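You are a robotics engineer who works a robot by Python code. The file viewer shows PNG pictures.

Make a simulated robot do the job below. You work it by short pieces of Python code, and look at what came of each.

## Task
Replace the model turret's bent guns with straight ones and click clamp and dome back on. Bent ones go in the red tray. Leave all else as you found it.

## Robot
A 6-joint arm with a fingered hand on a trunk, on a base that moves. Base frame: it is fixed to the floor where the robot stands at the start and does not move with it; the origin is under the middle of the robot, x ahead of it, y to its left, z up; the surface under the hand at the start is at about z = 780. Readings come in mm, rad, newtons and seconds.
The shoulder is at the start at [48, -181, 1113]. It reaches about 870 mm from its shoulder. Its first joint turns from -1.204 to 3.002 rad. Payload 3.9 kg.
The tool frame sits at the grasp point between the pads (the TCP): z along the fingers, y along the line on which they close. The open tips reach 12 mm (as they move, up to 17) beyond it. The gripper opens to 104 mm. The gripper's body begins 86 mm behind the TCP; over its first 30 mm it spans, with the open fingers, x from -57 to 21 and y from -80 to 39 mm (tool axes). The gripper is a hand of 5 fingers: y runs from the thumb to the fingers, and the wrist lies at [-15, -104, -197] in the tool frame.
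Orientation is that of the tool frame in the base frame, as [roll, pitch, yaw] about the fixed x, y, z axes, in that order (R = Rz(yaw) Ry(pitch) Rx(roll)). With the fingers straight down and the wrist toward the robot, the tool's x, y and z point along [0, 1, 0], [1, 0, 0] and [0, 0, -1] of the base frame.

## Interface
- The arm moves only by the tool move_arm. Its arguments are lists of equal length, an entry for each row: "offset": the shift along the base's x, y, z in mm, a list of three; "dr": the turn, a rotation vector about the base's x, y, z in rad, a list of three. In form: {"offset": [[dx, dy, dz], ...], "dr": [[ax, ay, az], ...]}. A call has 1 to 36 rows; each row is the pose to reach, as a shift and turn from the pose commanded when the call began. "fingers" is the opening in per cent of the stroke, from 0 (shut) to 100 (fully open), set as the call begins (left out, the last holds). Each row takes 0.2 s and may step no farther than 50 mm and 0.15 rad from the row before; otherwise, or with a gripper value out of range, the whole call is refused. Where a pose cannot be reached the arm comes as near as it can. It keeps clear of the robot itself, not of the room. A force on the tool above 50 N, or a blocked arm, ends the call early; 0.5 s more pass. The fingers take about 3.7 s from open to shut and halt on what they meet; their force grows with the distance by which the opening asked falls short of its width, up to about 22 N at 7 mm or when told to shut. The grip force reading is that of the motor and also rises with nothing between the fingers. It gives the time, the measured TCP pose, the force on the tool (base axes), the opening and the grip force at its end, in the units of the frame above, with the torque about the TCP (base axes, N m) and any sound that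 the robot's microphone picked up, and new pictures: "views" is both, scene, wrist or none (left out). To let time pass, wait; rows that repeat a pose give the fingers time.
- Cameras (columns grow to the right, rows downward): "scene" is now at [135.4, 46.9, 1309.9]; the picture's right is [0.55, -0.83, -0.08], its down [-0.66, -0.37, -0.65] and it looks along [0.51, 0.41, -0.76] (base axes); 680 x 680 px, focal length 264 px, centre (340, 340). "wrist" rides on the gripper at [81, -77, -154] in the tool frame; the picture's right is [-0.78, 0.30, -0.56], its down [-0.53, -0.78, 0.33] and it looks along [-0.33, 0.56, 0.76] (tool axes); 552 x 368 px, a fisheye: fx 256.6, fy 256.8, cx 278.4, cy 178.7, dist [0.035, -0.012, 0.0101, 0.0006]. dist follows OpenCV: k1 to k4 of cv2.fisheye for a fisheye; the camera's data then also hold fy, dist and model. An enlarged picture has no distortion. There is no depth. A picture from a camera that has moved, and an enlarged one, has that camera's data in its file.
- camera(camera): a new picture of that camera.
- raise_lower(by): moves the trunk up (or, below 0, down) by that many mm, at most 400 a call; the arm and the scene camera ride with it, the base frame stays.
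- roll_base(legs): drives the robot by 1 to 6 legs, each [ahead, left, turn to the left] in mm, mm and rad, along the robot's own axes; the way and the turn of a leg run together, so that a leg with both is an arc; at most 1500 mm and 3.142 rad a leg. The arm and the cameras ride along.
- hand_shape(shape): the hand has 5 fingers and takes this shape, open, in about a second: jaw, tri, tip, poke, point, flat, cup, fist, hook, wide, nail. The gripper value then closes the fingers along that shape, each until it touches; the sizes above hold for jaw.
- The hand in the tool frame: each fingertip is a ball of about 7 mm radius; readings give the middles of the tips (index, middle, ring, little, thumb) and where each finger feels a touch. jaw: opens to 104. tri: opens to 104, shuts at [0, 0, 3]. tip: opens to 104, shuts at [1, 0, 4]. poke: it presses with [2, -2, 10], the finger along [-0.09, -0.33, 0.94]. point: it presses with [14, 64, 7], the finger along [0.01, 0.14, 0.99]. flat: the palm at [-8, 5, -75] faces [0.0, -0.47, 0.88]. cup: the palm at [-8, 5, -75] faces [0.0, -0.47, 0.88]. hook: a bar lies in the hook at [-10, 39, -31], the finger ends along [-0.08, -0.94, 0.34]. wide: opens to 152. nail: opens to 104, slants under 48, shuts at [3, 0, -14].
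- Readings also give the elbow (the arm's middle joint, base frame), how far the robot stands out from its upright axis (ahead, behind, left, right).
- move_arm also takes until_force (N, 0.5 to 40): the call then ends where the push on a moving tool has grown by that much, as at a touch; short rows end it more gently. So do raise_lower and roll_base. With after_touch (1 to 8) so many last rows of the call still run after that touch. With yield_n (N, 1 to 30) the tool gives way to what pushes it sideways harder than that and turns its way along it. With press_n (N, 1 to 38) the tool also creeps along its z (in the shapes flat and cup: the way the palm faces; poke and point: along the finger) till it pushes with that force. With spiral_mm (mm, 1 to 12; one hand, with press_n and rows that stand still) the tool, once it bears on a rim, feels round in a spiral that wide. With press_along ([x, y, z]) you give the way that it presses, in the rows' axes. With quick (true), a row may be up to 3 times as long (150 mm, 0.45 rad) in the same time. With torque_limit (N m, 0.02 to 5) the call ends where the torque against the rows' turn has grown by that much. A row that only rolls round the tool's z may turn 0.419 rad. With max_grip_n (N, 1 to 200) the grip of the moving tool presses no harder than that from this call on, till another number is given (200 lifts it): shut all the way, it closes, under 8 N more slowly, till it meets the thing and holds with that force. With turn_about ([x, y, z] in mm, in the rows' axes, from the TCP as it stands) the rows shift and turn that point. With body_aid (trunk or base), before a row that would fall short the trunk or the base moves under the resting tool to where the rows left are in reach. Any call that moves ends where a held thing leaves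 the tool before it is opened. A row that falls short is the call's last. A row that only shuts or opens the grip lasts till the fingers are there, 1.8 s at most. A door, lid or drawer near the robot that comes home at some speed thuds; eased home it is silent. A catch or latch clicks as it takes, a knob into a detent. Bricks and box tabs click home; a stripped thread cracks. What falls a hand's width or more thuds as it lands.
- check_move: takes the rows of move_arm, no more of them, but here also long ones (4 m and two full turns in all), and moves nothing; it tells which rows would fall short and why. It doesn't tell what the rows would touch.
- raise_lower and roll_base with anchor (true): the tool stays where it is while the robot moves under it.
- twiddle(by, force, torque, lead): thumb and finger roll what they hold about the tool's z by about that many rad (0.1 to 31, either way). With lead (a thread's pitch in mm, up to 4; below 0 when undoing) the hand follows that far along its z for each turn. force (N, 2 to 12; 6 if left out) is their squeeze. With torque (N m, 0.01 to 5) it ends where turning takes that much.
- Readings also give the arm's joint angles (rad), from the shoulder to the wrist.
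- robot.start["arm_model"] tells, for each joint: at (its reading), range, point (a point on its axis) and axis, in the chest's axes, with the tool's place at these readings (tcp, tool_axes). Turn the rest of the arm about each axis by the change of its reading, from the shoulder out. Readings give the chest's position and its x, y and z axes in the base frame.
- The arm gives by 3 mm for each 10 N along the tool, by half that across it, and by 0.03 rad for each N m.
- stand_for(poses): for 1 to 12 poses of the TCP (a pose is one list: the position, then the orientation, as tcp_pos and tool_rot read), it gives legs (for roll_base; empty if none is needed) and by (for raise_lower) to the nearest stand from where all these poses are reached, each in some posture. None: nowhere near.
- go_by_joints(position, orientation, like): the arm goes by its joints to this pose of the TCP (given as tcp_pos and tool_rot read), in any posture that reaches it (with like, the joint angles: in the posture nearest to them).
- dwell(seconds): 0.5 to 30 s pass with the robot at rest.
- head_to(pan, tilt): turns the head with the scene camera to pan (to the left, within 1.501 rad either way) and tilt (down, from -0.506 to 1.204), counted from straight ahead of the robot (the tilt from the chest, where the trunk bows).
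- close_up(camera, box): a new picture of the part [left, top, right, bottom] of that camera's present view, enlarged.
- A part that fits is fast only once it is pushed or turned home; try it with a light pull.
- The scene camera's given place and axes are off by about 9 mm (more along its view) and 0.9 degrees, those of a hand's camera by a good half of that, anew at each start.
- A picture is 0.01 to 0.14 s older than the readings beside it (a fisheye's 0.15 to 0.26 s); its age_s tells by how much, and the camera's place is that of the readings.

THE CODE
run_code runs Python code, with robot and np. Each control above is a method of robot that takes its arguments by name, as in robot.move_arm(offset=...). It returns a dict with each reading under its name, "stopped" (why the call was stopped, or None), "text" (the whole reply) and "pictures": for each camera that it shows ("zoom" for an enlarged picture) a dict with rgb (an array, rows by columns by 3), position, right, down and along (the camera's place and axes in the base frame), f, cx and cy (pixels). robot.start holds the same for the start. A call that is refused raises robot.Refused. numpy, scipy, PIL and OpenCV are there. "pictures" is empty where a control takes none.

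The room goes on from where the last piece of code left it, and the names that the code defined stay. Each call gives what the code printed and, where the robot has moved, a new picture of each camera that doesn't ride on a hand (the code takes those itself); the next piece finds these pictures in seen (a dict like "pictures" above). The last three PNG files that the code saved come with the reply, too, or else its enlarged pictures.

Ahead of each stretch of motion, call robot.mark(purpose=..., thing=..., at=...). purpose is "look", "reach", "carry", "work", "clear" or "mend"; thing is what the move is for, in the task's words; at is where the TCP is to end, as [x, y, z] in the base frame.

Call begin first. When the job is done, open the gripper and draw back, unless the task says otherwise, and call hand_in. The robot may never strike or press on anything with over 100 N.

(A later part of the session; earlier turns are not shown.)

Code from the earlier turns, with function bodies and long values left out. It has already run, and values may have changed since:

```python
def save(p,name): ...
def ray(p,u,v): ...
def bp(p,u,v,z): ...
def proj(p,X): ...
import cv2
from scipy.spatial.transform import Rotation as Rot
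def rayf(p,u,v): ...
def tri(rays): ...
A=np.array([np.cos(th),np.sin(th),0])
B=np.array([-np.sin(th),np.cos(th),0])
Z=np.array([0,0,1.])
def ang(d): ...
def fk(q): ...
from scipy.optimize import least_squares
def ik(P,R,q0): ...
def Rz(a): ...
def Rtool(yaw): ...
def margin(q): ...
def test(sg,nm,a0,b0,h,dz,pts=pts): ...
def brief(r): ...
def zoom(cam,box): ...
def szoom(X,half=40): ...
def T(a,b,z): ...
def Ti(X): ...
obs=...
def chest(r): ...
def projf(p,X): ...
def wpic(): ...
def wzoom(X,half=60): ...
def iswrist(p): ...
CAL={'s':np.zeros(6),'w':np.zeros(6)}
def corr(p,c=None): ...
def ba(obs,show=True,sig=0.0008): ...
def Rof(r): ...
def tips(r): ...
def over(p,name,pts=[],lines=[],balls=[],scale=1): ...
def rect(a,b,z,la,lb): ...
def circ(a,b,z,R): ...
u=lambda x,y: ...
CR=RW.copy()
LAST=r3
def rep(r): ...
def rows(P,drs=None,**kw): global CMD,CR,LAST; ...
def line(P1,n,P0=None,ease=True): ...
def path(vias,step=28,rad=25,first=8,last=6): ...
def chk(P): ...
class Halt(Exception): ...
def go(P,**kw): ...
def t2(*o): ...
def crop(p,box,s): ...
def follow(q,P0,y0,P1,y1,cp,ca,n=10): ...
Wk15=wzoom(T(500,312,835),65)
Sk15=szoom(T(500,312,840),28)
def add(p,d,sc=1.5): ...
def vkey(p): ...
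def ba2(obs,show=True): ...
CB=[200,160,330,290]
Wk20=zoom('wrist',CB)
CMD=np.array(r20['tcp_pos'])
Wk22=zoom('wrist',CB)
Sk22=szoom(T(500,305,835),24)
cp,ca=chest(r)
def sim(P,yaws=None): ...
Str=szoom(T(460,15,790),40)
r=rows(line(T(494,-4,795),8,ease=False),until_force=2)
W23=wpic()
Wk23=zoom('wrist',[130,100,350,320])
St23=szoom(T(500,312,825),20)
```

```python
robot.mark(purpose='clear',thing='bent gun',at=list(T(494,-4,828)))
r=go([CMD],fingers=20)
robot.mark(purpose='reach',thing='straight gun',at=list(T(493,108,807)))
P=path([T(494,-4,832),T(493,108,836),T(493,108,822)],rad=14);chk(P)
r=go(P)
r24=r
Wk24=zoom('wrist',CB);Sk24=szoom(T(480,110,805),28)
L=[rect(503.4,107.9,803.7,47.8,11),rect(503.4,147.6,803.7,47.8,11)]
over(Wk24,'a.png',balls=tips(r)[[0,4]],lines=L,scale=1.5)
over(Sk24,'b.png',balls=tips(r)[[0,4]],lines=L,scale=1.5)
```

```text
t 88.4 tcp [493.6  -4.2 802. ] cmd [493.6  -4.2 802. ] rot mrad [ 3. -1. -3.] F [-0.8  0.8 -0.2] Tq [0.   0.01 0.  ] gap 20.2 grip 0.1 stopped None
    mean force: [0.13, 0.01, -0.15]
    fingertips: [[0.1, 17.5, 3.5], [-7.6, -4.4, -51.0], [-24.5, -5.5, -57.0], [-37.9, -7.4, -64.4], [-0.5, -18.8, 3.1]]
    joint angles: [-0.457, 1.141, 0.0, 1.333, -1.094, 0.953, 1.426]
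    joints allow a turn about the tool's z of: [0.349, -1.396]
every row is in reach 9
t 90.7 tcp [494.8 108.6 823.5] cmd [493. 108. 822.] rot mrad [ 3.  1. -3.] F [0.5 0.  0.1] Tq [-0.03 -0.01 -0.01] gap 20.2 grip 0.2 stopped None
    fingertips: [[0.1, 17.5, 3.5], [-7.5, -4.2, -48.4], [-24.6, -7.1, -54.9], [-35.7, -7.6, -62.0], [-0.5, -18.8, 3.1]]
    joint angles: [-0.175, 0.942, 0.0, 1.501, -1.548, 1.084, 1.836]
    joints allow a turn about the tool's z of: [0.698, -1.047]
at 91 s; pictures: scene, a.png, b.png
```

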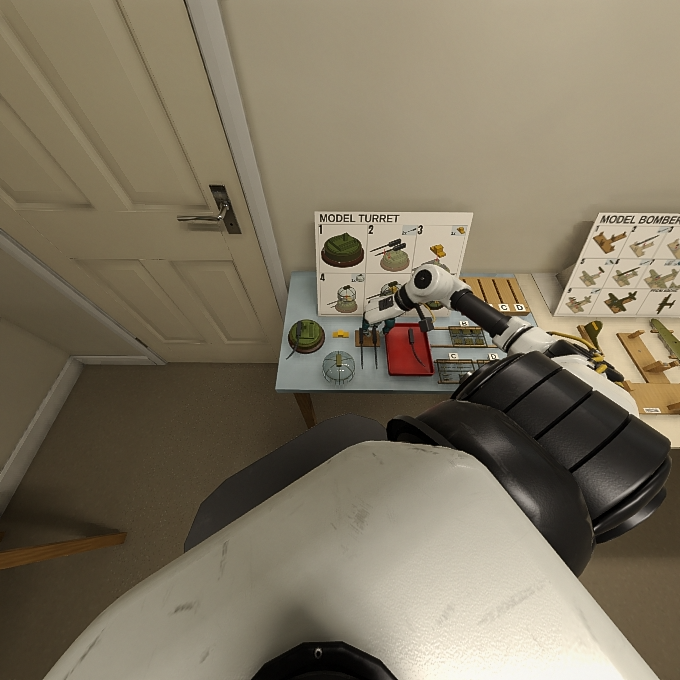

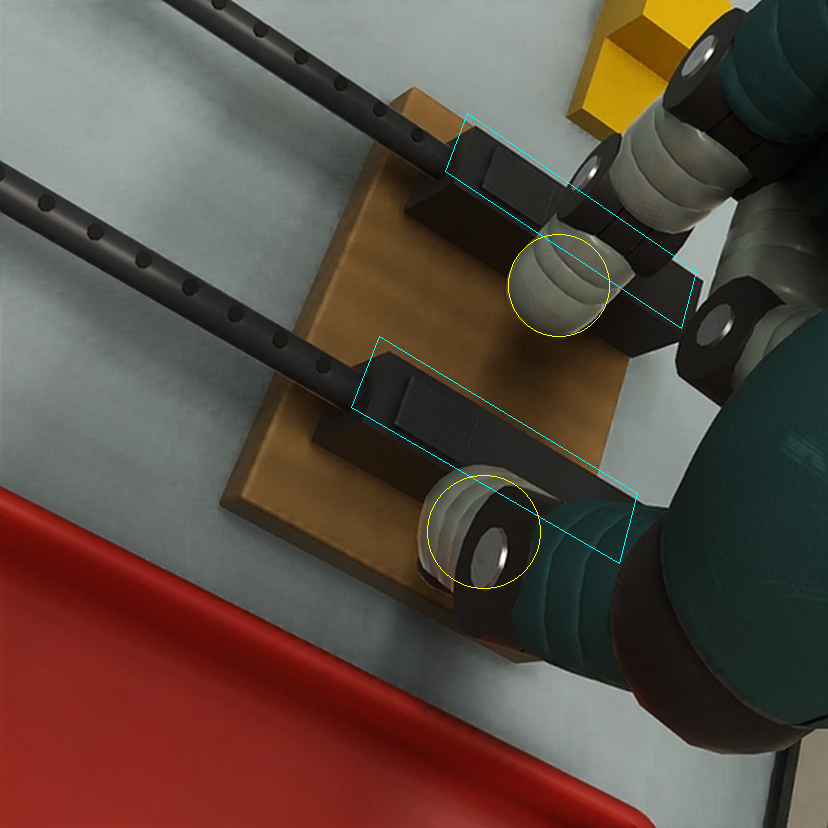

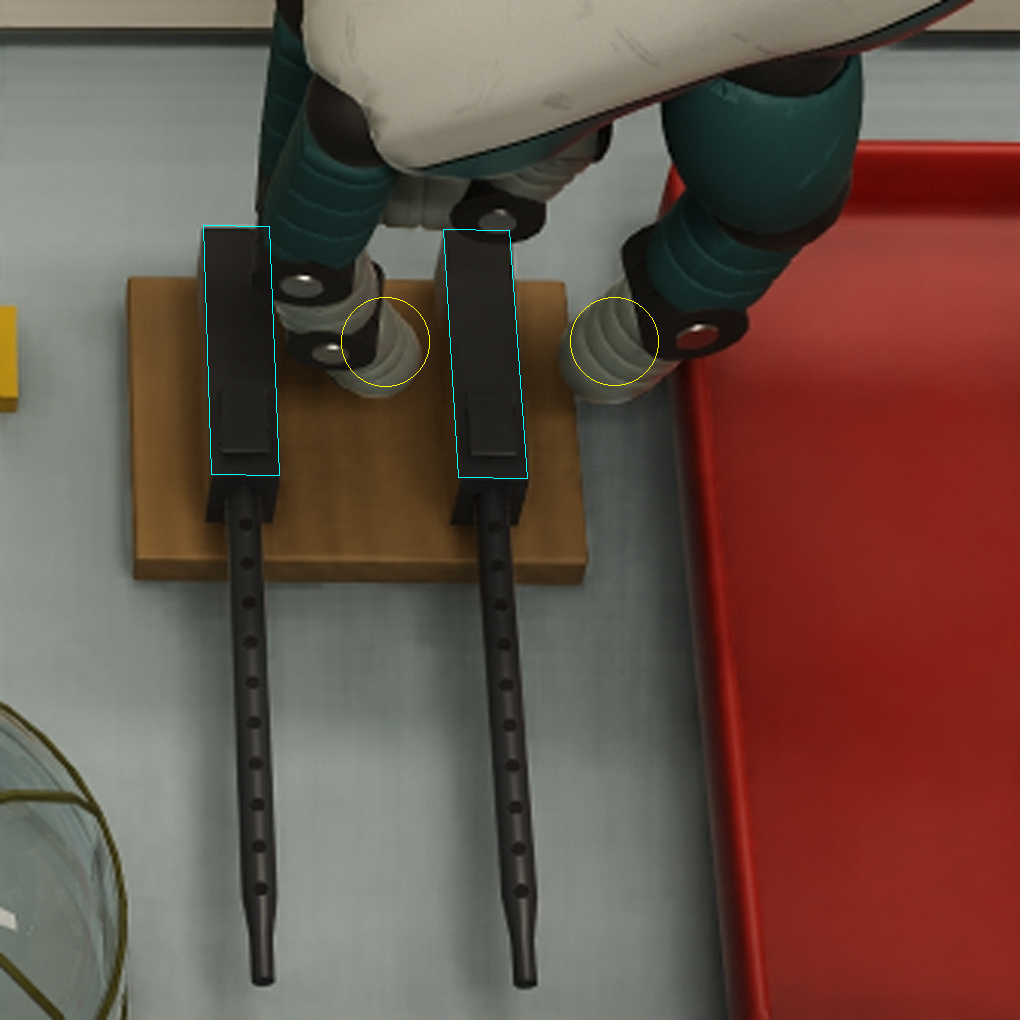

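```python
r=go(line(CMD+T(0.3,-1.3,-16),4))
r=go([CMD]*2,fingers=0,max_grip_n=8)
r25=r
GB=[140,90,340,290]
Wk25=zoom('wrist',CB);Sk25=szoom(T(480,110,805),28);Wg25=zoom('wrist',GB)
over(Wk25,'a.png',lines=L,scale=1.5)
over(Sk25,'b.png',lines=L,scale=1.5)
```

```text
t 91.9 tcp [494.1 107.3 806.9] cmd [493.3 106.7 806. ] rot mrad [ 3.  1. -3.] F [ 0.3 -0.2 -0.3] Tq [ 0.    0.   -0.01] gap 20.2 grip 0.0 stopped None
    fingertips: [[0.1, 17.5, 3.5], [-7.5, -4.2, -48.4], [-24.6, -7.1, -54.9], [-35.7, -7.6, -62.0], [-0.5, -18.8, 3.1]]
    joint angles: [-0.161, 0.899, 0.0, 1.456, -1.573, 1.091, 1.796]
    joints allow a turn about the tool's z of: [0.698, -1.222]
t 93.6 tcp [494.  107.3 807. ] cmd [493.3 106.7 806. ] rot mrad [ 3. -1. -3.] F [ 0.5  0.1 -0.4] Tq [ 0.    0.01 -0.01] gap 7.4 grip 8.1 stopped None
    mean force: [0.02, 0.07, 0.12]
    fingertips: [[1.1, 8.5, 4.6], [-7.6, -3.9, -55.3], [-24.2, -6.7, -63.1], [-35.8, -8.5, -68.1], [-0.5, -11.7, 2.6]]
    touch: [[1.9, 3.7, 4.3], -, -, -, [-0.2, -7.4, 3.2]]
    joint angles: [-0.161, 0.901, 0.0, 1.456, -1.573, 1.091, 1.796]
    joints allow a turn about the tool's z of: [0.698, -1.222]
at 94 s; pictures: scene, a.png, b.png
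```

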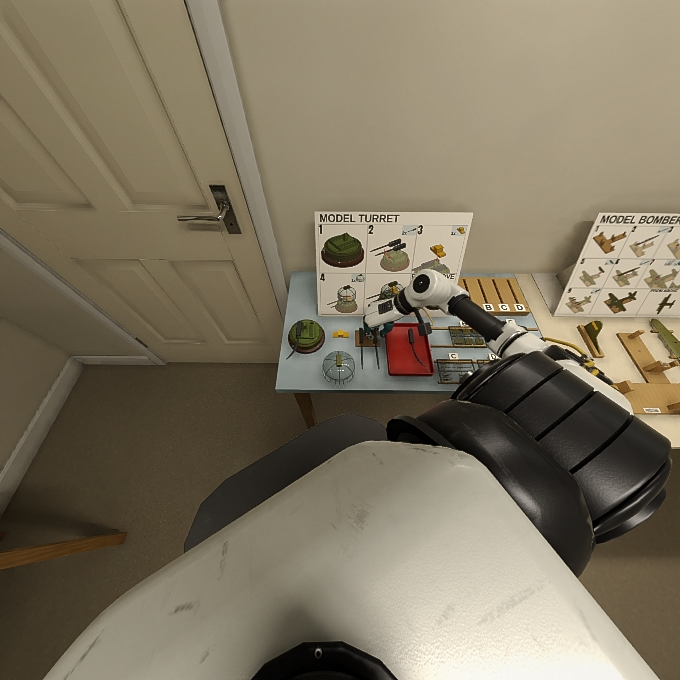

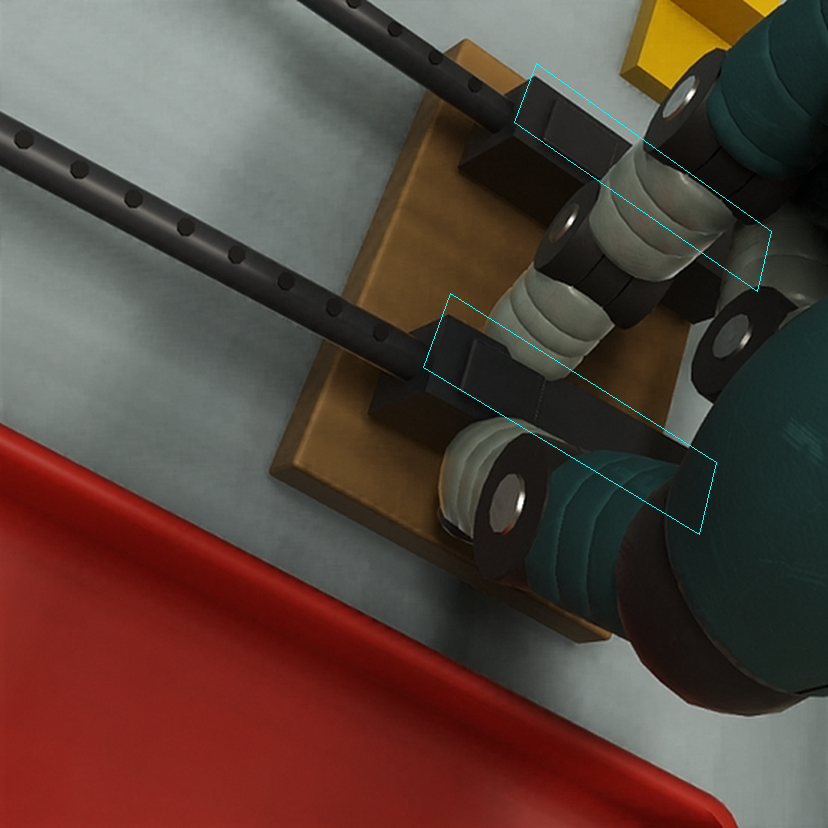

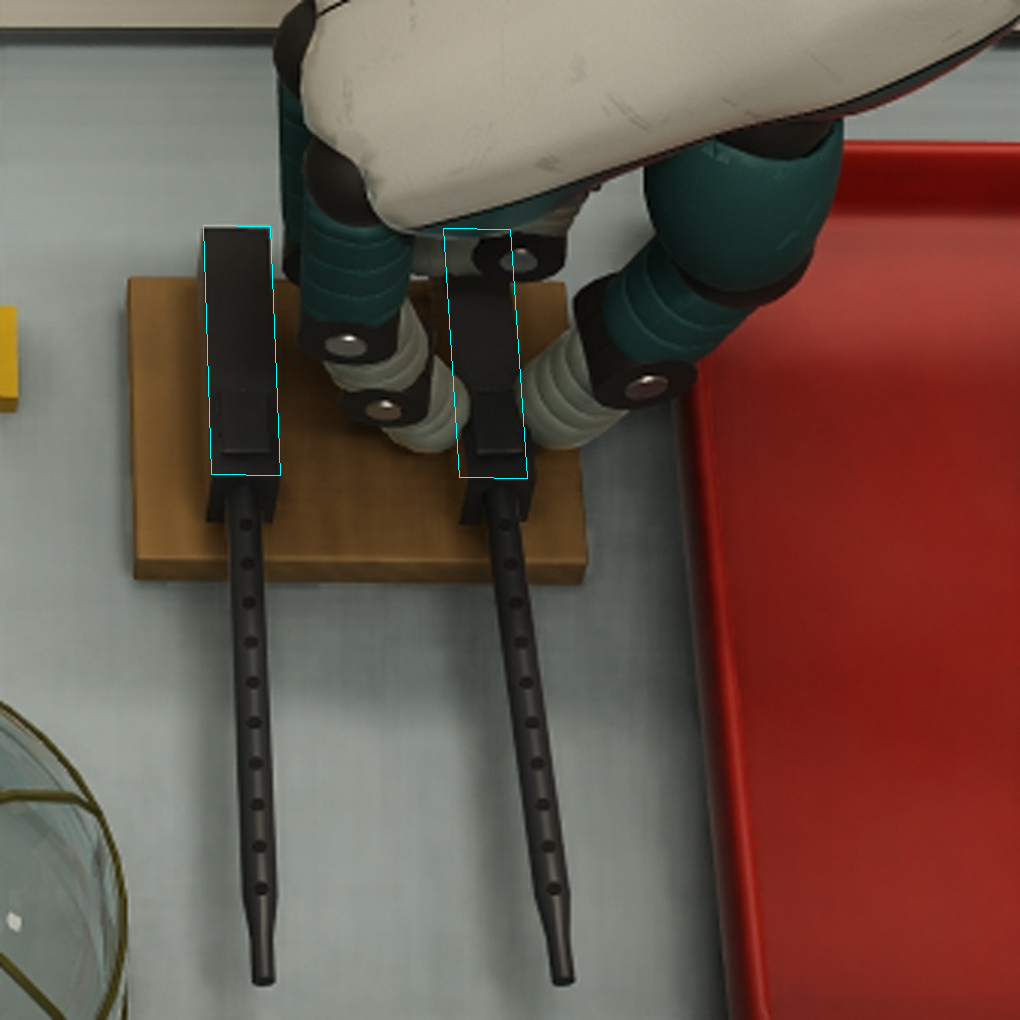

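```python
c=corr(Sk24)
H=np.array([Ti(bp(c,*u(*q),801.2)) for q in [(495,526),(498,565),(501,604),(503,644),(506,684),(509,725),(512,766),(515,807),(518,849),(521,890)]]);print(H)
print(Ti(bp(c,*u(525,985),798.5)),Ti(bp(c,*u(493,477),803.7)))
robot.mark(purpose='carry',thing='straight gun',at=list(T(494.5,295,837)))
P=path([CMD+Z*74,T(494,295,880),T(494,295,845.5)],rad=22,step=26,first=6,last=4);chk(P)
r=go(P,drs=[[0,0,-0.052*np.clip((i-1)/(len(P)-5),0,1)] for i in range(len(P))])
r26=r
def gam(p,g=0.6):
    q=dict(p);q['rgb']=(255*(p['rgb']/255.)**g).astype(np.uint8);return q
Wk26=zoom('wrist',CB);Sk26=szoom(T(470,305,830),28)
over(gam(Wk26),'a.png',scale=2)
over(gam(Sk26),'b.png',scale=2)
```

```text
[[472.152 107.705 801.2  ]
 [464.985 107.643 801.2  ]
 [457.886 107.582 801.2  ]
 [450.672 107.689 801.2  ]
 [443.531 107.639 801.2  ]
 [436.282 107.599 801.2  ]
 [429.104 107.56  801.2  ]
 [421.997 107.521 801.2  ]
 [414.788 107.493 801.2  ]
 [407.819 107.455 801.2  ]]
[393.161 107.388 798.5  ] [479.775 107.896 803.7  ]
every row is in reach 15
t 97.1 tcp [495.5 295.9 845. ] cmd [494.  295.  845.5] rot mrad [  1.  -4. -53.] F [ 0.3 -0.2  0.1] Tq [-0.   -0.01 -0.01] gap 8.5 grip 8.2 stopped None
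    fingertips: [[1.1, 8.5, 4.6], [-7.7, -1.7, -58.8], [-24.9, -4.3, -66.0], [-36.5, -5.1, -71.0], [-0.2, -11.9, 2.5]]
    touch: [[-0.1, 4.5, 4.4], -, -, -, [-0.3, -7.0, 2.4]]
    joint angles: [0.22, 0.435, 0.0, 1.562, -2.182, 1.384, 2.176]
    joints allow a turn about the tool's z of: [0.698, -1.047]
at 97 s; pictures: scene, a.png, b.png
```

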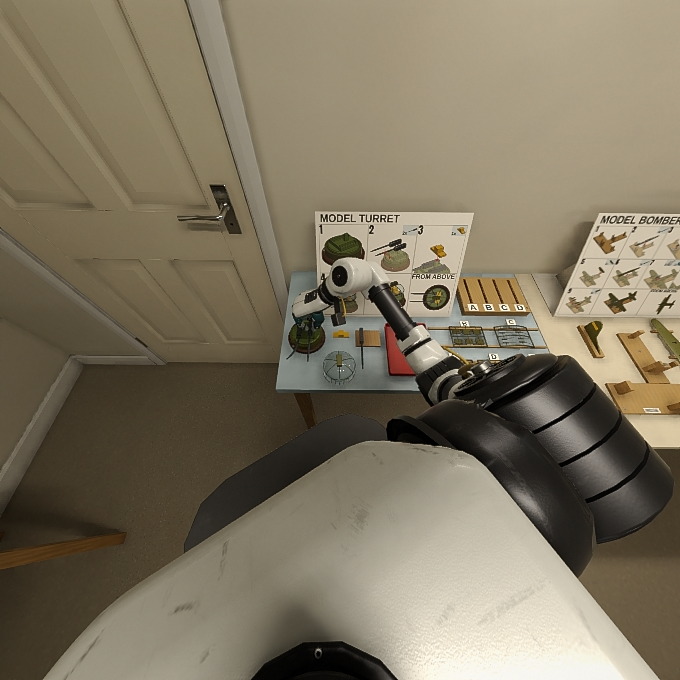

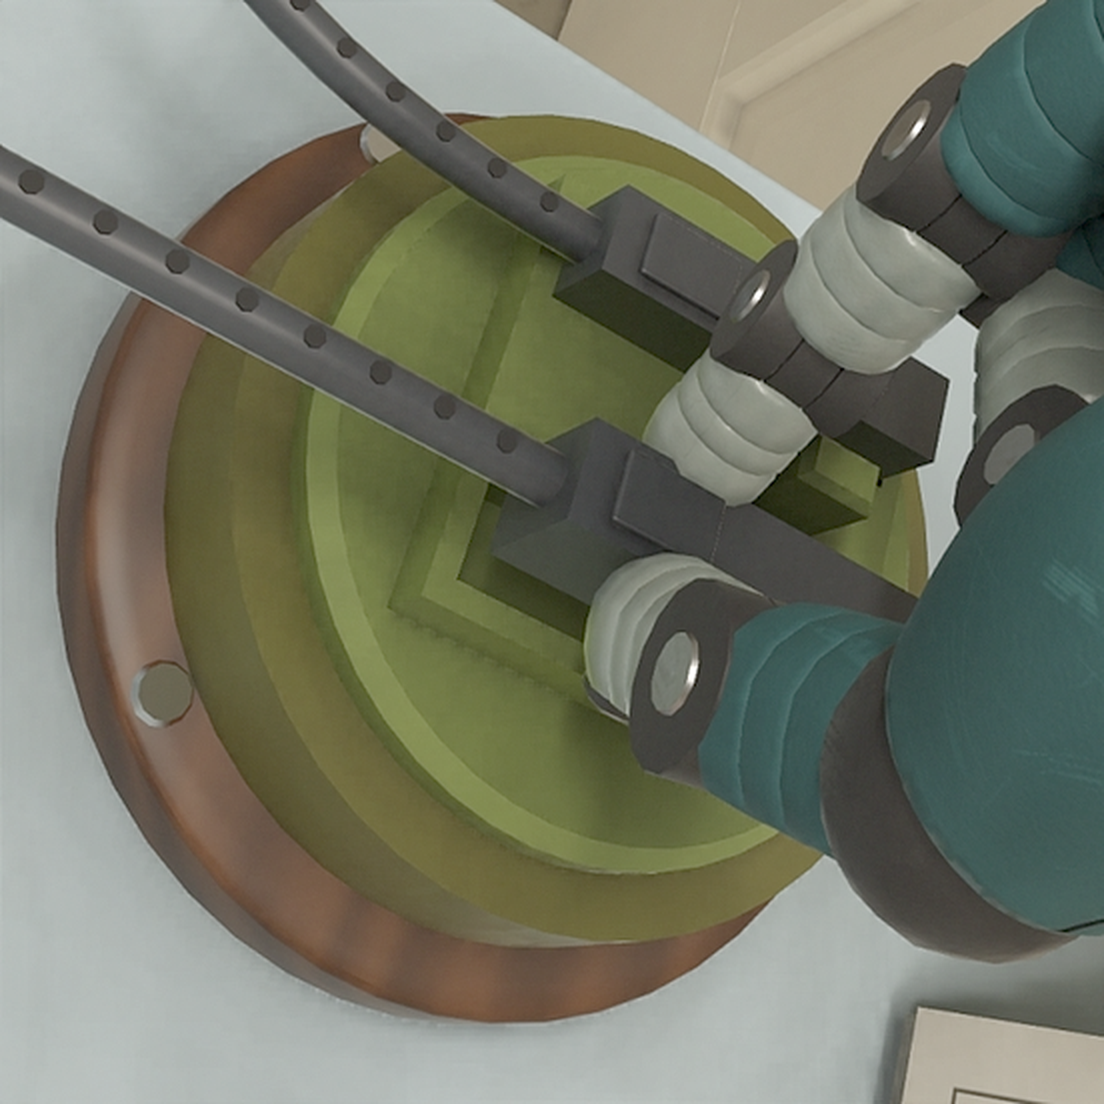

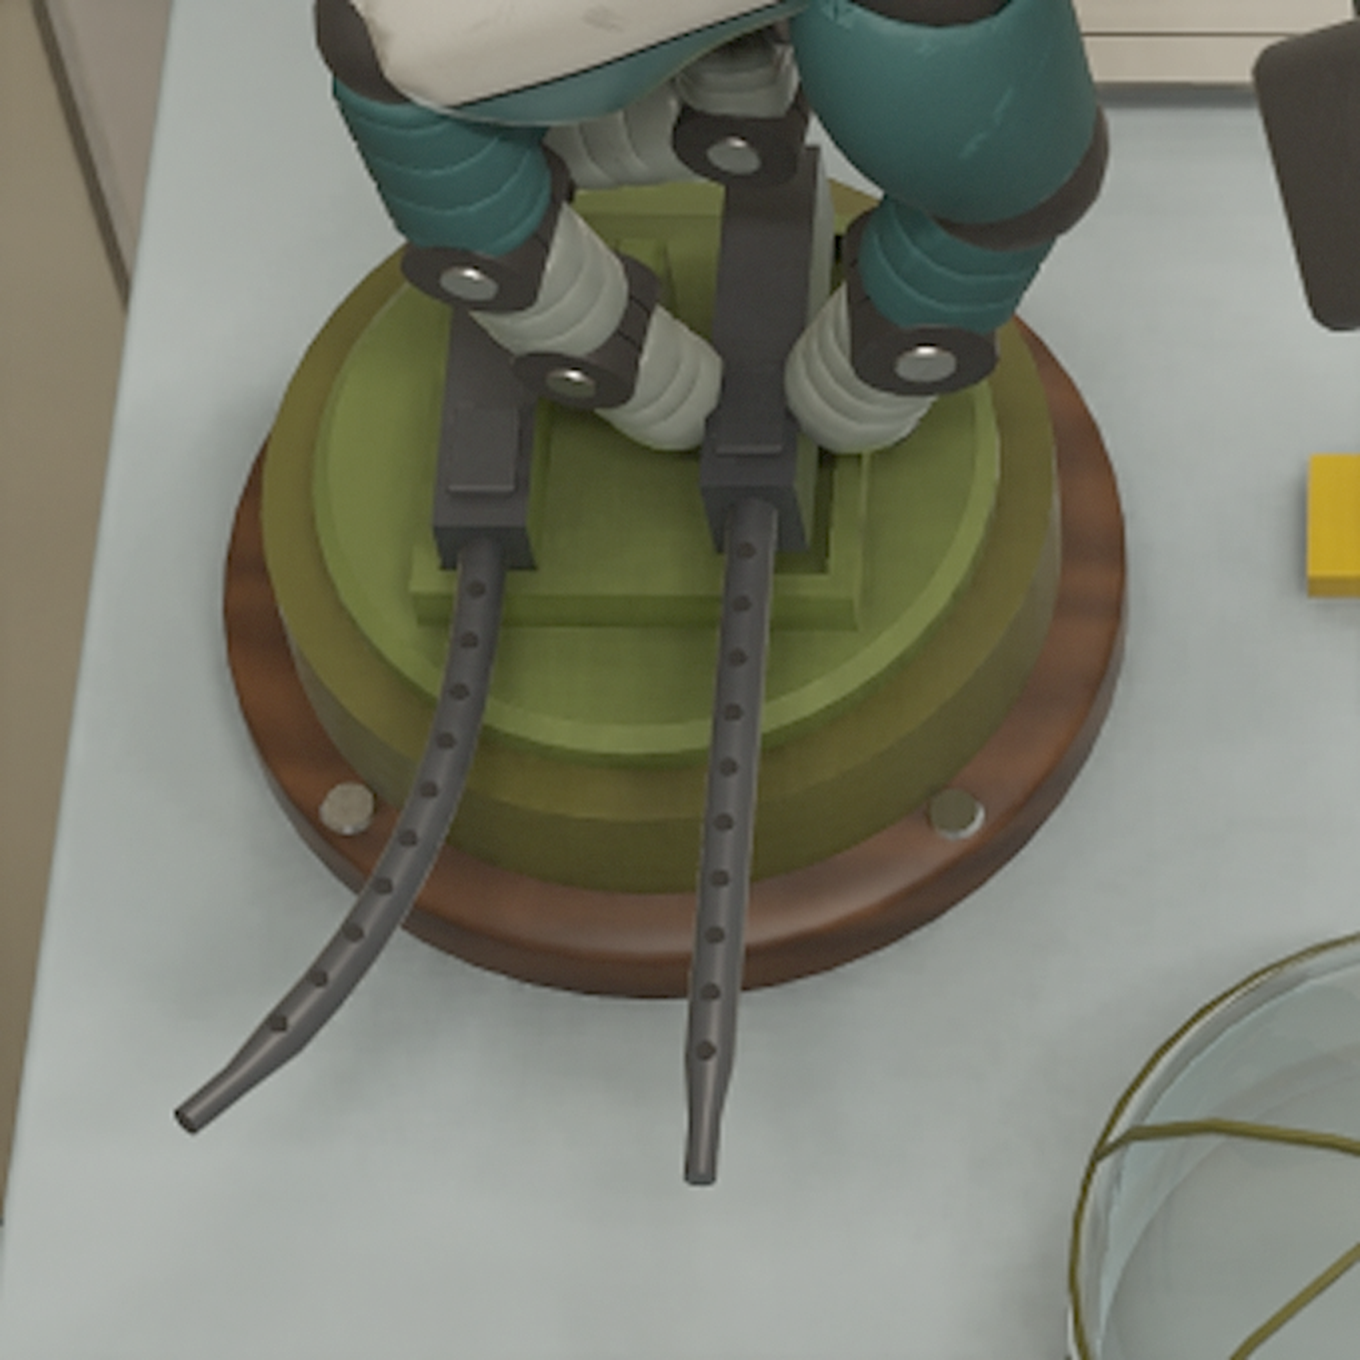

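```python
def hs(l,pre='Lh'): return {pre+str(i+1):q for i,q in enumerate(l)}
add(Wk15,hs([(354,216),(316,191),(278,164),(241,135),(206,103)]));add(Sk15,hs([(393,643),(388,681),(380,719),(370,757),(357,794)]))
add(Wk20,dict(hs([(406,169),(369,143),(332,115),(297,84),(262,51)]),screw=(110,517),LFL=(465,160),sheetBL=(664,783)))
add(Wk22,dict(hs([(427,154),(390,127),(353,98),(318,68),(283,35)]),screw=(129,503),LFL=(484,144),bedRFR=(349,424),sheetBL=(681,772)))
add(St23,dict(hs([(344,611),(336,663),(326,713),(313,763),(296,811)]),screwL=(217,829),screw=(817,834),pFL=(278,614),pFR=(716,620),LFL=(300,548),LFR=(394,550),LBL=(333,215),LBR=(423,216),bedRFR=(691,597),sheetBL=(826,111)))
w26=dict(hs([(549,202),(497,167),(445,131),(395,90),(346,47)]),screw=(162,693),sheetBL=(918,1008),pFR=(420,595),pFL=(565,175),LFL=(629,185),LFR=(603,262),LBL=(949,379),LBR=(934,460),bedRFR=(457,578))
s26=dict(hs([(476,589),(469,640),(459,691),(446,740),(429,789)]),screw=(957,814),screwL=(348,808),pFL=(409,590),pFR=(857,598),LFL=(433,526),LFR=(527,528),bedRFR=(828,574))
add(Wk26,w26,2);add(Sk26,s26,2)
PT=ba2(obs)
def px(q,sc): return (np.array(q,float)+.5)/sc-.5
def loc(p,d,sc=2):
    w=iswrist(p);c0=CAL['w' if w else 's'];X=np.array([PT[n] for n in d]);Q=px(list(d.values()),sc)
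    sg=[1,1,1,.003,.003,.003] if w else [.5,.5,.5,.001,.001,.001]
    s=least_squares(lambda e:np.r_[((proj(corr(p,c0+e),X)-Q)/.7).ravel(),e/sg],np.zeros(6),x_scale='jac',loss='soft_l1')
    c=corr(p,c0+s.x);print('loc shift',Ti(c['position']-corr(p)['position']).round(2),'rms px',np.sqrt(np.mean((proj(c,X)-Q)**2)).round(2));return c
c=loc(St23,{n:(q+.5)*1.5-.5 for n in obs for p,q in obs[n] if p is St23},1.5)
zp=np.mean([PT[n][2] for n in ('pFR','pFL','bedRFR')]);print(zp)
for n,q in dict(bedRFL=(594,595),bedRFR_=(691,597),bedRBL=(621,260),bedRBR=(714,262),bedLFR=(405,594),bedLFL=(307,592),bedLBR=(439,258),pBR=(742,244)).items():
    PT[n]=bp(c,*px(q,1.5),zp);print(n,Ti(PT[n]).round(2))
GM={'h%d'%(i+1):[-7.6-7.16*i,0,-2.5] for i in range(10)}
GM.update(FL=[0,5.5,0],FR=[0,-5.5,0],BL=[47.8,5.5,0],BR=[47.8,-5.5,0],FLb=[0,5.5,-16],FRb=[0,-5.5,-16],BRb=[47.8,-5.5,-16],BLb=[47.8,5.5,-16])
TM=np.array([A,B,Z])
def fitpose(model,views,x0,sc=2):
    def f(x):
        R=Rot.from_rotvec(x[3:]).as_matrix()
        return np.concatenate([(proj(c,(np.array([model[n] for n in d])@R.T+x[:3])@TM)-px(list(d.values()),sc)).ravel() for c,d in views])/.7
    s=least_squares(f,np.r_[x0,0,0,0],x_scale='jac',loss='soft_l1');sd=np.sqrt(np.diag(np.linalg.inv(s.jac.T@s.jac)))
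    print('pose',s.x[:3].round(2),'rot mrad',(s.x[3:]*1e3).round(0),'sd',sd[:3].round(2),(sd[3:]*1e3).round(0),'rms',np.sqrt(np.mean(f(s.x)**2)).round(2))
    R=Rot.from_rotvec(s.x[3:]).as_matrix();return lambda v:(R@np.array(v,float)+s.x[:3]).round(2)
cw,cs=loc(Wk26,w26),loc(Sk26,s26)
gw=dict(hs([(507,440),(445,407),(381,372),(315,336),(248,299),(178,261),(106,222),(31,181)],'h'),FL=(597,418),FR=(567,517),FRb=(491,555))
gs=dict(hs([(746,550),(742,603),(737,658),(733,712),(728,767),(724,822),(719,878),(715,934),(710,991),(706,1049)],'h'),FL=(700,485),FR=(796,487),BR=(821,146),FRb=(806,550),FLb=(714,548))
g=fitpose(GM,[(cw,gw),(cs,gs)],[481,295,841]);print('bottom front',g([0,0,-16]),'back',g([47.8,0,-16]))
```

```text
cost 86.149335353972 538
s [  0.666  -1.479 -10.638] [-11.611   2.383  -4.68 ] [2.095 1.784 2.129] [2.464 2.85  2.873]
w [-5.204 -0.53  -7.88 ] [ 3.805  5.258 -3.085] [0.632 0.811 1.297] [2.955 2.543 2.86 ]
screw [466.5 274.4 791.1] [0.7 0.7 1.4]
screwL [465.8 347.7 791.3] [0.7 0.8 1.4]
tipR [403.2 267.8 833.7] [0.7 0.7 1.4]
tipL [403.  353.7 833.3] [0.7 0.8 1.4]
g1BL [527.8 153.  802.8] [1.1 0.8 1.6]
g1FR [479.6 141.9 803.8] [1.  0.8 1.6]
g2BR [527.6 102.2 803.9] [1.3 0.9 1.8]
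g2FR [480.  102.3 803.5] [1.2 0.9 1.7]
boardFR [473.   90.7 782.4] [1.3 0.9 2. ]
boardFL [474.  164.  779.7] [1.1 0.9 1.9]
gtip [394.2 107.1 798.4] [1.1 0.8 1.7]
sheetBL [581.4 280.  782.6] [0.9 1.  1.6]
ribF [459.5 310.7 841.3] [0.7 0.8 1.6]
ribR [478.5 275.5 840.4] [0.8 0.8 1.6]
kFR [487.5 304.1 874.3] [0.8 0.8 1.6]
kFRlow [487.7 304.8 861.7] [0.7 0.9 1.6]
bFL [502.4 319.3 848.1] [0.7 0.8 1.4]
bBL [521.  319.6 847.5] [0.8 0.8 1.4]
bFR [502.1 303.3 848.7] [0.7 0.8 1.4]
wFL [502.3 336.3 837.2] [0.7 0.8 1.4]
wBL [520.2 336.5 837.2] [0.8 0.9 1.5]
wFR [502.4 286.  837.6] [0.8 0.8 1.5]
wBR [520.4 286.4 837.5] [0.8 0.8 1.6]
LFL [480.8 333.6 832.2] [0.6 0.8 1.3]
LFR [480.2 322.4 833.1] [0.7 0.8 1.3]
LBL [528.7 334.3 832.2] [0.7 0.8 1.4]
RFL [481.6 299.9 831.4] [0.7 0.8 1.4]
RFR [481.6 288.9 831.7] [0.7 0.8 1.5]
RBR [528.8 288.8 832.4] [0.9 0.9 1.7]
pFR [477.8 285.  822.2] [0.7 0.7 1.4]
pFL [477.7 337.2 822. ] [0.6 0.8 1.3]
Lh1 [473.7 328.2 829.6] [0.6 0.8 1.3]
Lh2 [466.7 328.4 829.7] [0.6 0.7 1.3]
Lh3 [459.8 328.9 829.8] [0.6 0.7 1.3]
Lh4 [453.  329.7 830.1] [0.6 0.7 1.3]
Lh5 [446.3 331.  830.4] [0.6 0.7 1.3]
bedRFR [480.8 288.4 822.6] [0.7 0.8 1.4]
LBR [528.4 323.2 832.6] [0.8 0.9 1.5]
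loc shift [-0.27 -0.    0.22] rms px 0.37
822.2699760698735
bedRFL [481.09 299.94 822.27]
bedRFR_ [481.01 288.39 822.27]
bedRBL [529.5  300.13 822.27]
bedRBR [529.42 288.69 822.27]
bedLFR [480.82 322.42 822.27]
bedLFL [480.89 334.09 822.27]
bedLBR [529.38 322.51 822.27]
pBR [532.17 285.41 822.27]
loc shift [-0.19  1.07  0.41] rms px 0.43
loc shift [ 0.01 -0.03 -0.05] rms px 0.48
pose [481.15 296.21 842.02] rot mrad [-11.  -0.   2.] sd [0.07 0.07 0.19] [9. 4. 1.] rms 1.49
bottom front [481.15 296.04 826.02] back [528.95 296.16 826.02]
at 97 s; pictures: none, as the robot has not moved
```

```python
for i in range(10): GM['h%d'%(i+1)]=[-7.15-7.15*i,0,-2.9]
g=fitpose(GM,[(cw,gw),(cs,gs)],[481,295,841])
def gray(p): return cv2.GaussianBlur((p['rgb']/255.).astype(np.float32)**.6,(0,0),1.0)
def track(p0,d,p1,guess=None,sc=2,h=9,s=14,thr=.8):
    I0,I1=gray(p0),gray(p1);o={};N=I0.shape[0]
    for n,q in d.items():
        q0=px(q,sc);g=q0 if guess is None else guess(n,q0)
        if min(*q0,*g)<h+2 or max(*q0,*g)>N-h-3: continue
        t=cv2.getRectSubPix(I0,(2*h+1,2*h+1),tuple(map(float,q0)));w=cv2.getRectSubPix(I1,(2*(h+s)+1,)*2,tuple(map(float,g)))
        m=cv2.matchTemplate(w,t,cv2.TM_CCOEFF_NORMED);y,x=np.unravel_index(m.argmax(),m.shape)
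        if m[y,x]<thr or x in(0,2*s) or y in(0,2*s): continue
        dx=.5*(m[y,x-1]-m[y,x+1])/(m[y,x-1]-2*m[y,x]+m[y,x+1]);dy=.5*(m[y-1,x]-m[y+1,x])/(m[y-1,x]-2*m[y,x]+m[y+1,x])
        o[n]=(g+[x-s+dx,y-s+dy]+.5)*sc-.5
    return o
def sbox(p):
    k=p['f']/263.74;return [340-p['cx']/k,340-p['cy']/k,340+(680-p['cx'])/k,340+(680-p['cy'])/k]
def remeasure(ref,model,x0,wbox=CB,mv=None):
    W0_,w0,gw0,S0_,s0,gs0=ref
    W=zoom('wrist',wbox);S=zoom('scene',np.round(sbox(S0_)))
    w=track(W0_,w0,W,lambda n,q:q+proj(corr(W),PT[n])-proj(corr(W0_),PT[n]));s=track(S0_,s0,S)
    X=T(*x0);dS=proj(corr(S),X+W['position']-W0_['position'])-proj(corr(S0_),X)
    a=track(W0_,gw0,W);b=track(S0_,gs0,S,lambda n,q:q+dS,s=10)
    print(len(w),len(s),len(a),len(b))
    return fitpose(model,[(loc(W,w),a),(loc(S,s),b)],x0),W,S
REF=(Wk26,w26,gw,Sk26,s26,gs)
print(sbox(Sk26))
r=go(line(CMD+T(0.2,-1.8,-2),2,ease=False),drs=[[0,0,.0015],[0,0,.003]])
g,Wk27,Sk27=remeasure(REF,GM,[481,295,841]);print('bottom front',g([0,0,-16]),'back',g([47.8,0,-16]))
over(gam(Wk27),'a.png',scale=1.5)
```

```text
pose [480.67 296.14 842.57] rot mrad [-12.  -5.   1.] sd [0.07 0.08 0.19] [10.  4.  2.] rms 1.54
[279.00199275588585, 312.9968319490414, 335.00124336476614, 368.9960825579217]
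t 97.6 tcp [495.2 293.5 844.1] cmd [494.2 293.2 843.5] rot mrad [  2.  -3. -54.] F [-0.5 -0.4 -0.6] Tq [0.03 0.01 0.02] gap 8.4 grip 8.0 stopped None
    fingertips: [[1.1, 8.5, 4.6], [-7.7, -1.7, -58.8], [-24.9, -4.3, -66.0], [-36.5, -5.1, -71.0], [-0.2, -11.9, 2.5]]
    touch: [[1.0, 3.9, 3.5], -, -, -, [0.4, -7.1, 2.9]]
    joint angles: [0.216, 0.438, 0.0, 1.559, -2.178, 1.379, 2.171]
    joints allow a turn about the tool's z of: [0.698, -1.047]
14 12 11 14
loc shift [-0.21  0.6   2.76] rms px 0.49
loc shift [ 0.01 -0.02 -0.09] rms px 0.52
pose [479.43 294.26 843.48] rot mrad [-19.   0.   3.] sd [0.1  0.12 0.4 ] [10.  8.  2.] rms 3.59
bottom front [479.43 293.94 827.48] back [527.23 294.07 827.46]
at 98 s; pictures: scene, a.png
```

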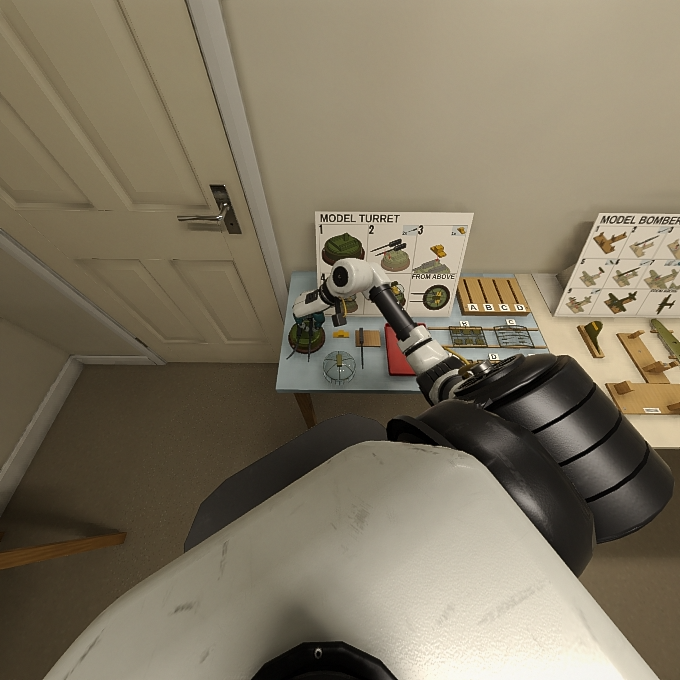

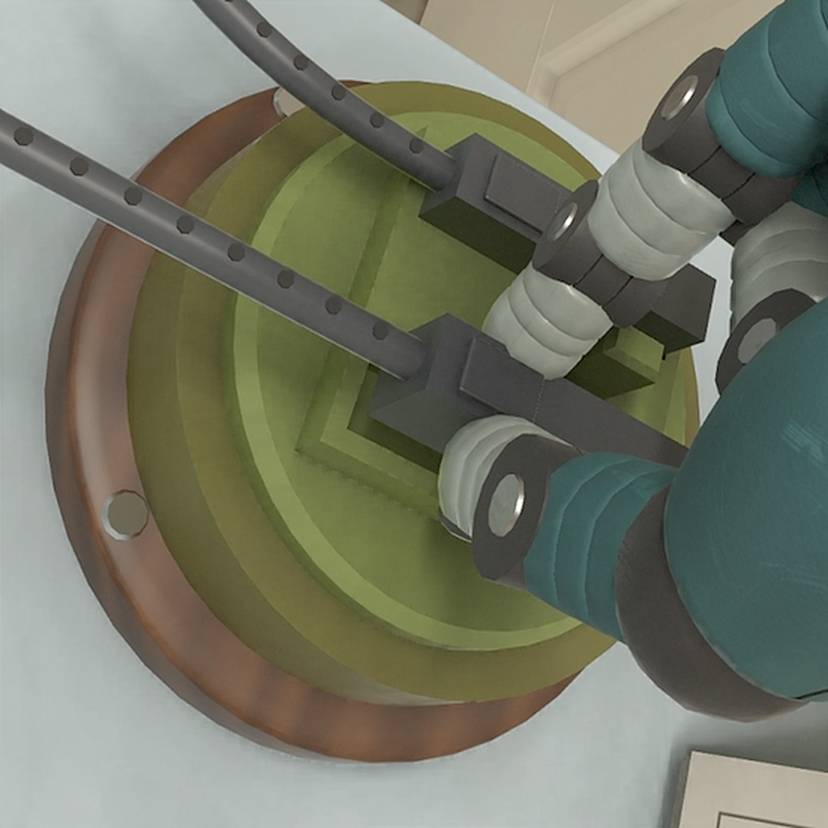

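```python
r=robot.dwell(seconds=0.5);rep(r)
g,Wk27,Sk27=remeasure(REF,GM,[481,295,841]);print('bottom front',g([0,0,-16]),'back',g([47.8,0,-16]))
over(gam(Wk27),'a.png',scale=1.5);over(gam(Sk27),'b.png',scale=1.5)
```

```text
t 98.1 tcp [495.3 293.6 844.2] cmd [494.2 293.2 843.5] rot mrad [  2.  -3. -53.] F [-0.1  0.9 -0.1] Tq [ 0.02 -0.02 -0.05] gap 7.5 grip 7.9 stopped None
    mean force: [0.07, 0.43, -0.16]
    fingertips: [[1.1, 8.5, 4.6], [-7.7, -1.7, -58.8], [-24.9, -4.3, -66.0], [-36.5, -5.1, -71.0], [1.2, -12.1, 3.0]]
    touch: [[1.7, 3.8, 3.7], -, -, -, [1.2, -6.7, 2.9]]
    joint angles: [0.216, 0.438, 0.0, 1.559, -2.178, 1.379, 2.173]
14 12 5 9
loc shift [-0.32 -0.7   1.27] rms px 1.22
loc shift [ 0.03 -0.01 -0.11] rms px 0.57
pose [480.18 294.97 840.14] rot mrad [  5.   2. -74.] sd [0.13 0.11 0.29] [12.  9.  4.] rms 1.43
bottom front [480.15 295.05 824.14] back [527.82 291.53 824.03]
at 98 s; pictures: scene, a.png, b.png
```

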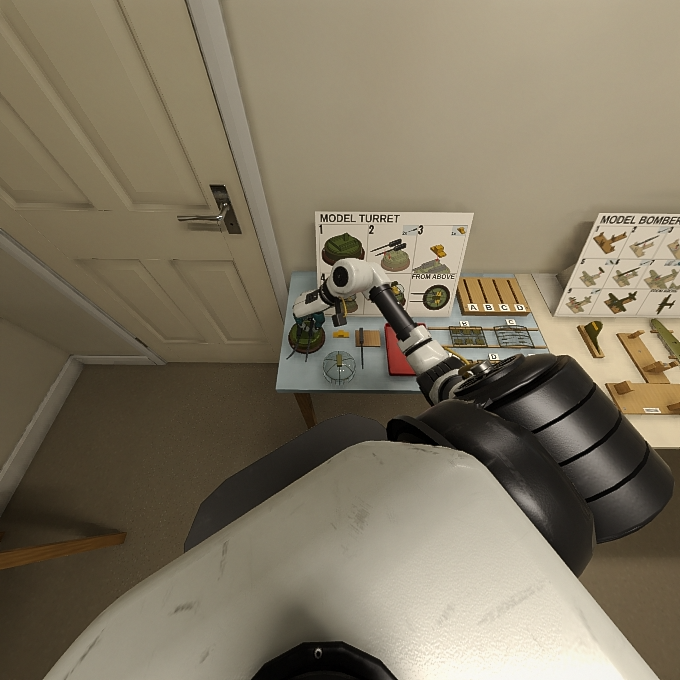

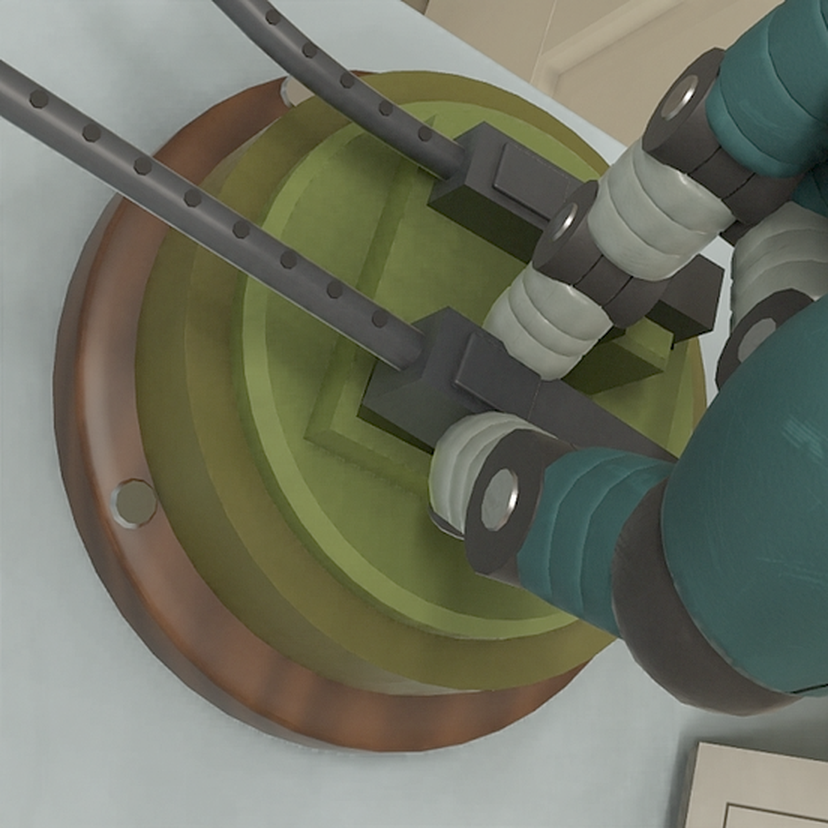

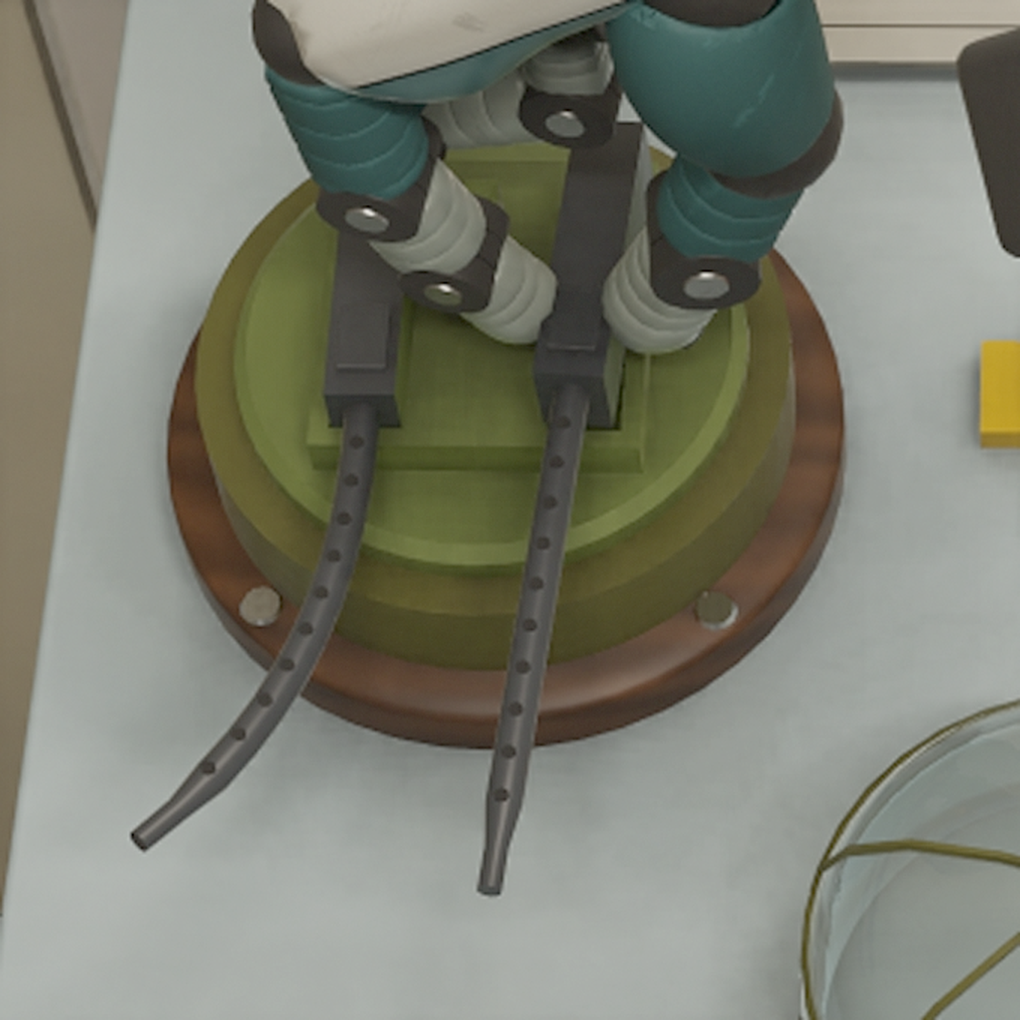

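```python
def gpose(g):
    o=g([0,0,0]);R=np.array([g([1000,0,0])-o,g([0,1000,0])-o,g([0,0,1000])-o]).T/1000
    return o,Rot.from_matrix(R).as_matrix()
def plan(g,pt,targets):
    """rows that bring the held part's point pt to each (position, rotvec), table axes"""
    o,R=gpose(g);X=o+R@np.array(pt,float);tcp=Ti(LAST['tcp_pos']);P=[];D=[]
    for Y,rv in targets:
        dR=Rot.from_rotvec(rv).as_matrix()@R.T
        P.append(CMD+(np.array(Y)+dR@(tcp-X)-tcp)@TM);D.append(Rot.from_matrix(dR).as_rotvec()@TM)
    return P,D
def corners(g): print({n:tuple(float(x) for x in g(GM[n])) for n in ('FLb','FRb','BLb','BRb')})
robot.mark(purpose='work',thing='straight gun',at=list(T(495,294,837)))
RV=[.12,.025,.005]
P,D=plan(g,GM['BRb'],[((527.8,288.8,824),[.06,.012,-.035]),((527.8,290.8,823.5),RV)]+[((527.8,290.8,z),RV) for z in (822.7,821.9,821.1,820.3,819.5)])
r=rows(P,drs=D,until_force=1.5)
r28=r
Wk28=zoom('wrist',CB);Sk28=szoom(T(470,305,830),28)
over(gam(Wk28),'a.png',scale=2)
over(gam(Sk28),'b.png',scale=2)
```

```text
t 99.8 tcp [495.5 292.3 841.1] cmd [494.6 293.  840.2] rot mrad [115.  22.  25.] F [0.6 1.  1.1] Tq [-0.02 -0.02 -0.02] gap 7.0 grip 7.8 stopped None
    fingertips: [[1.1, 8.5, 4.6], [-7.7, -1.7, -58.8], [-24.9, -4.3, -66.0], [-36.5, -5.1, -71.0], [1.2, -12.1, 3.0]]
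    touch: [[0.7, 4.2, 4.3], -, -, -, [1.3, -7.5, 2.9]]
    joint angles: [0.204, 0.463, 0.0, 1.471, -1.998, 1.328, 2.009]
    joints allow a turn about the tool's z of: [0.698, -1.047]
at 100 s; pictures: scene, a.png, b.png
```

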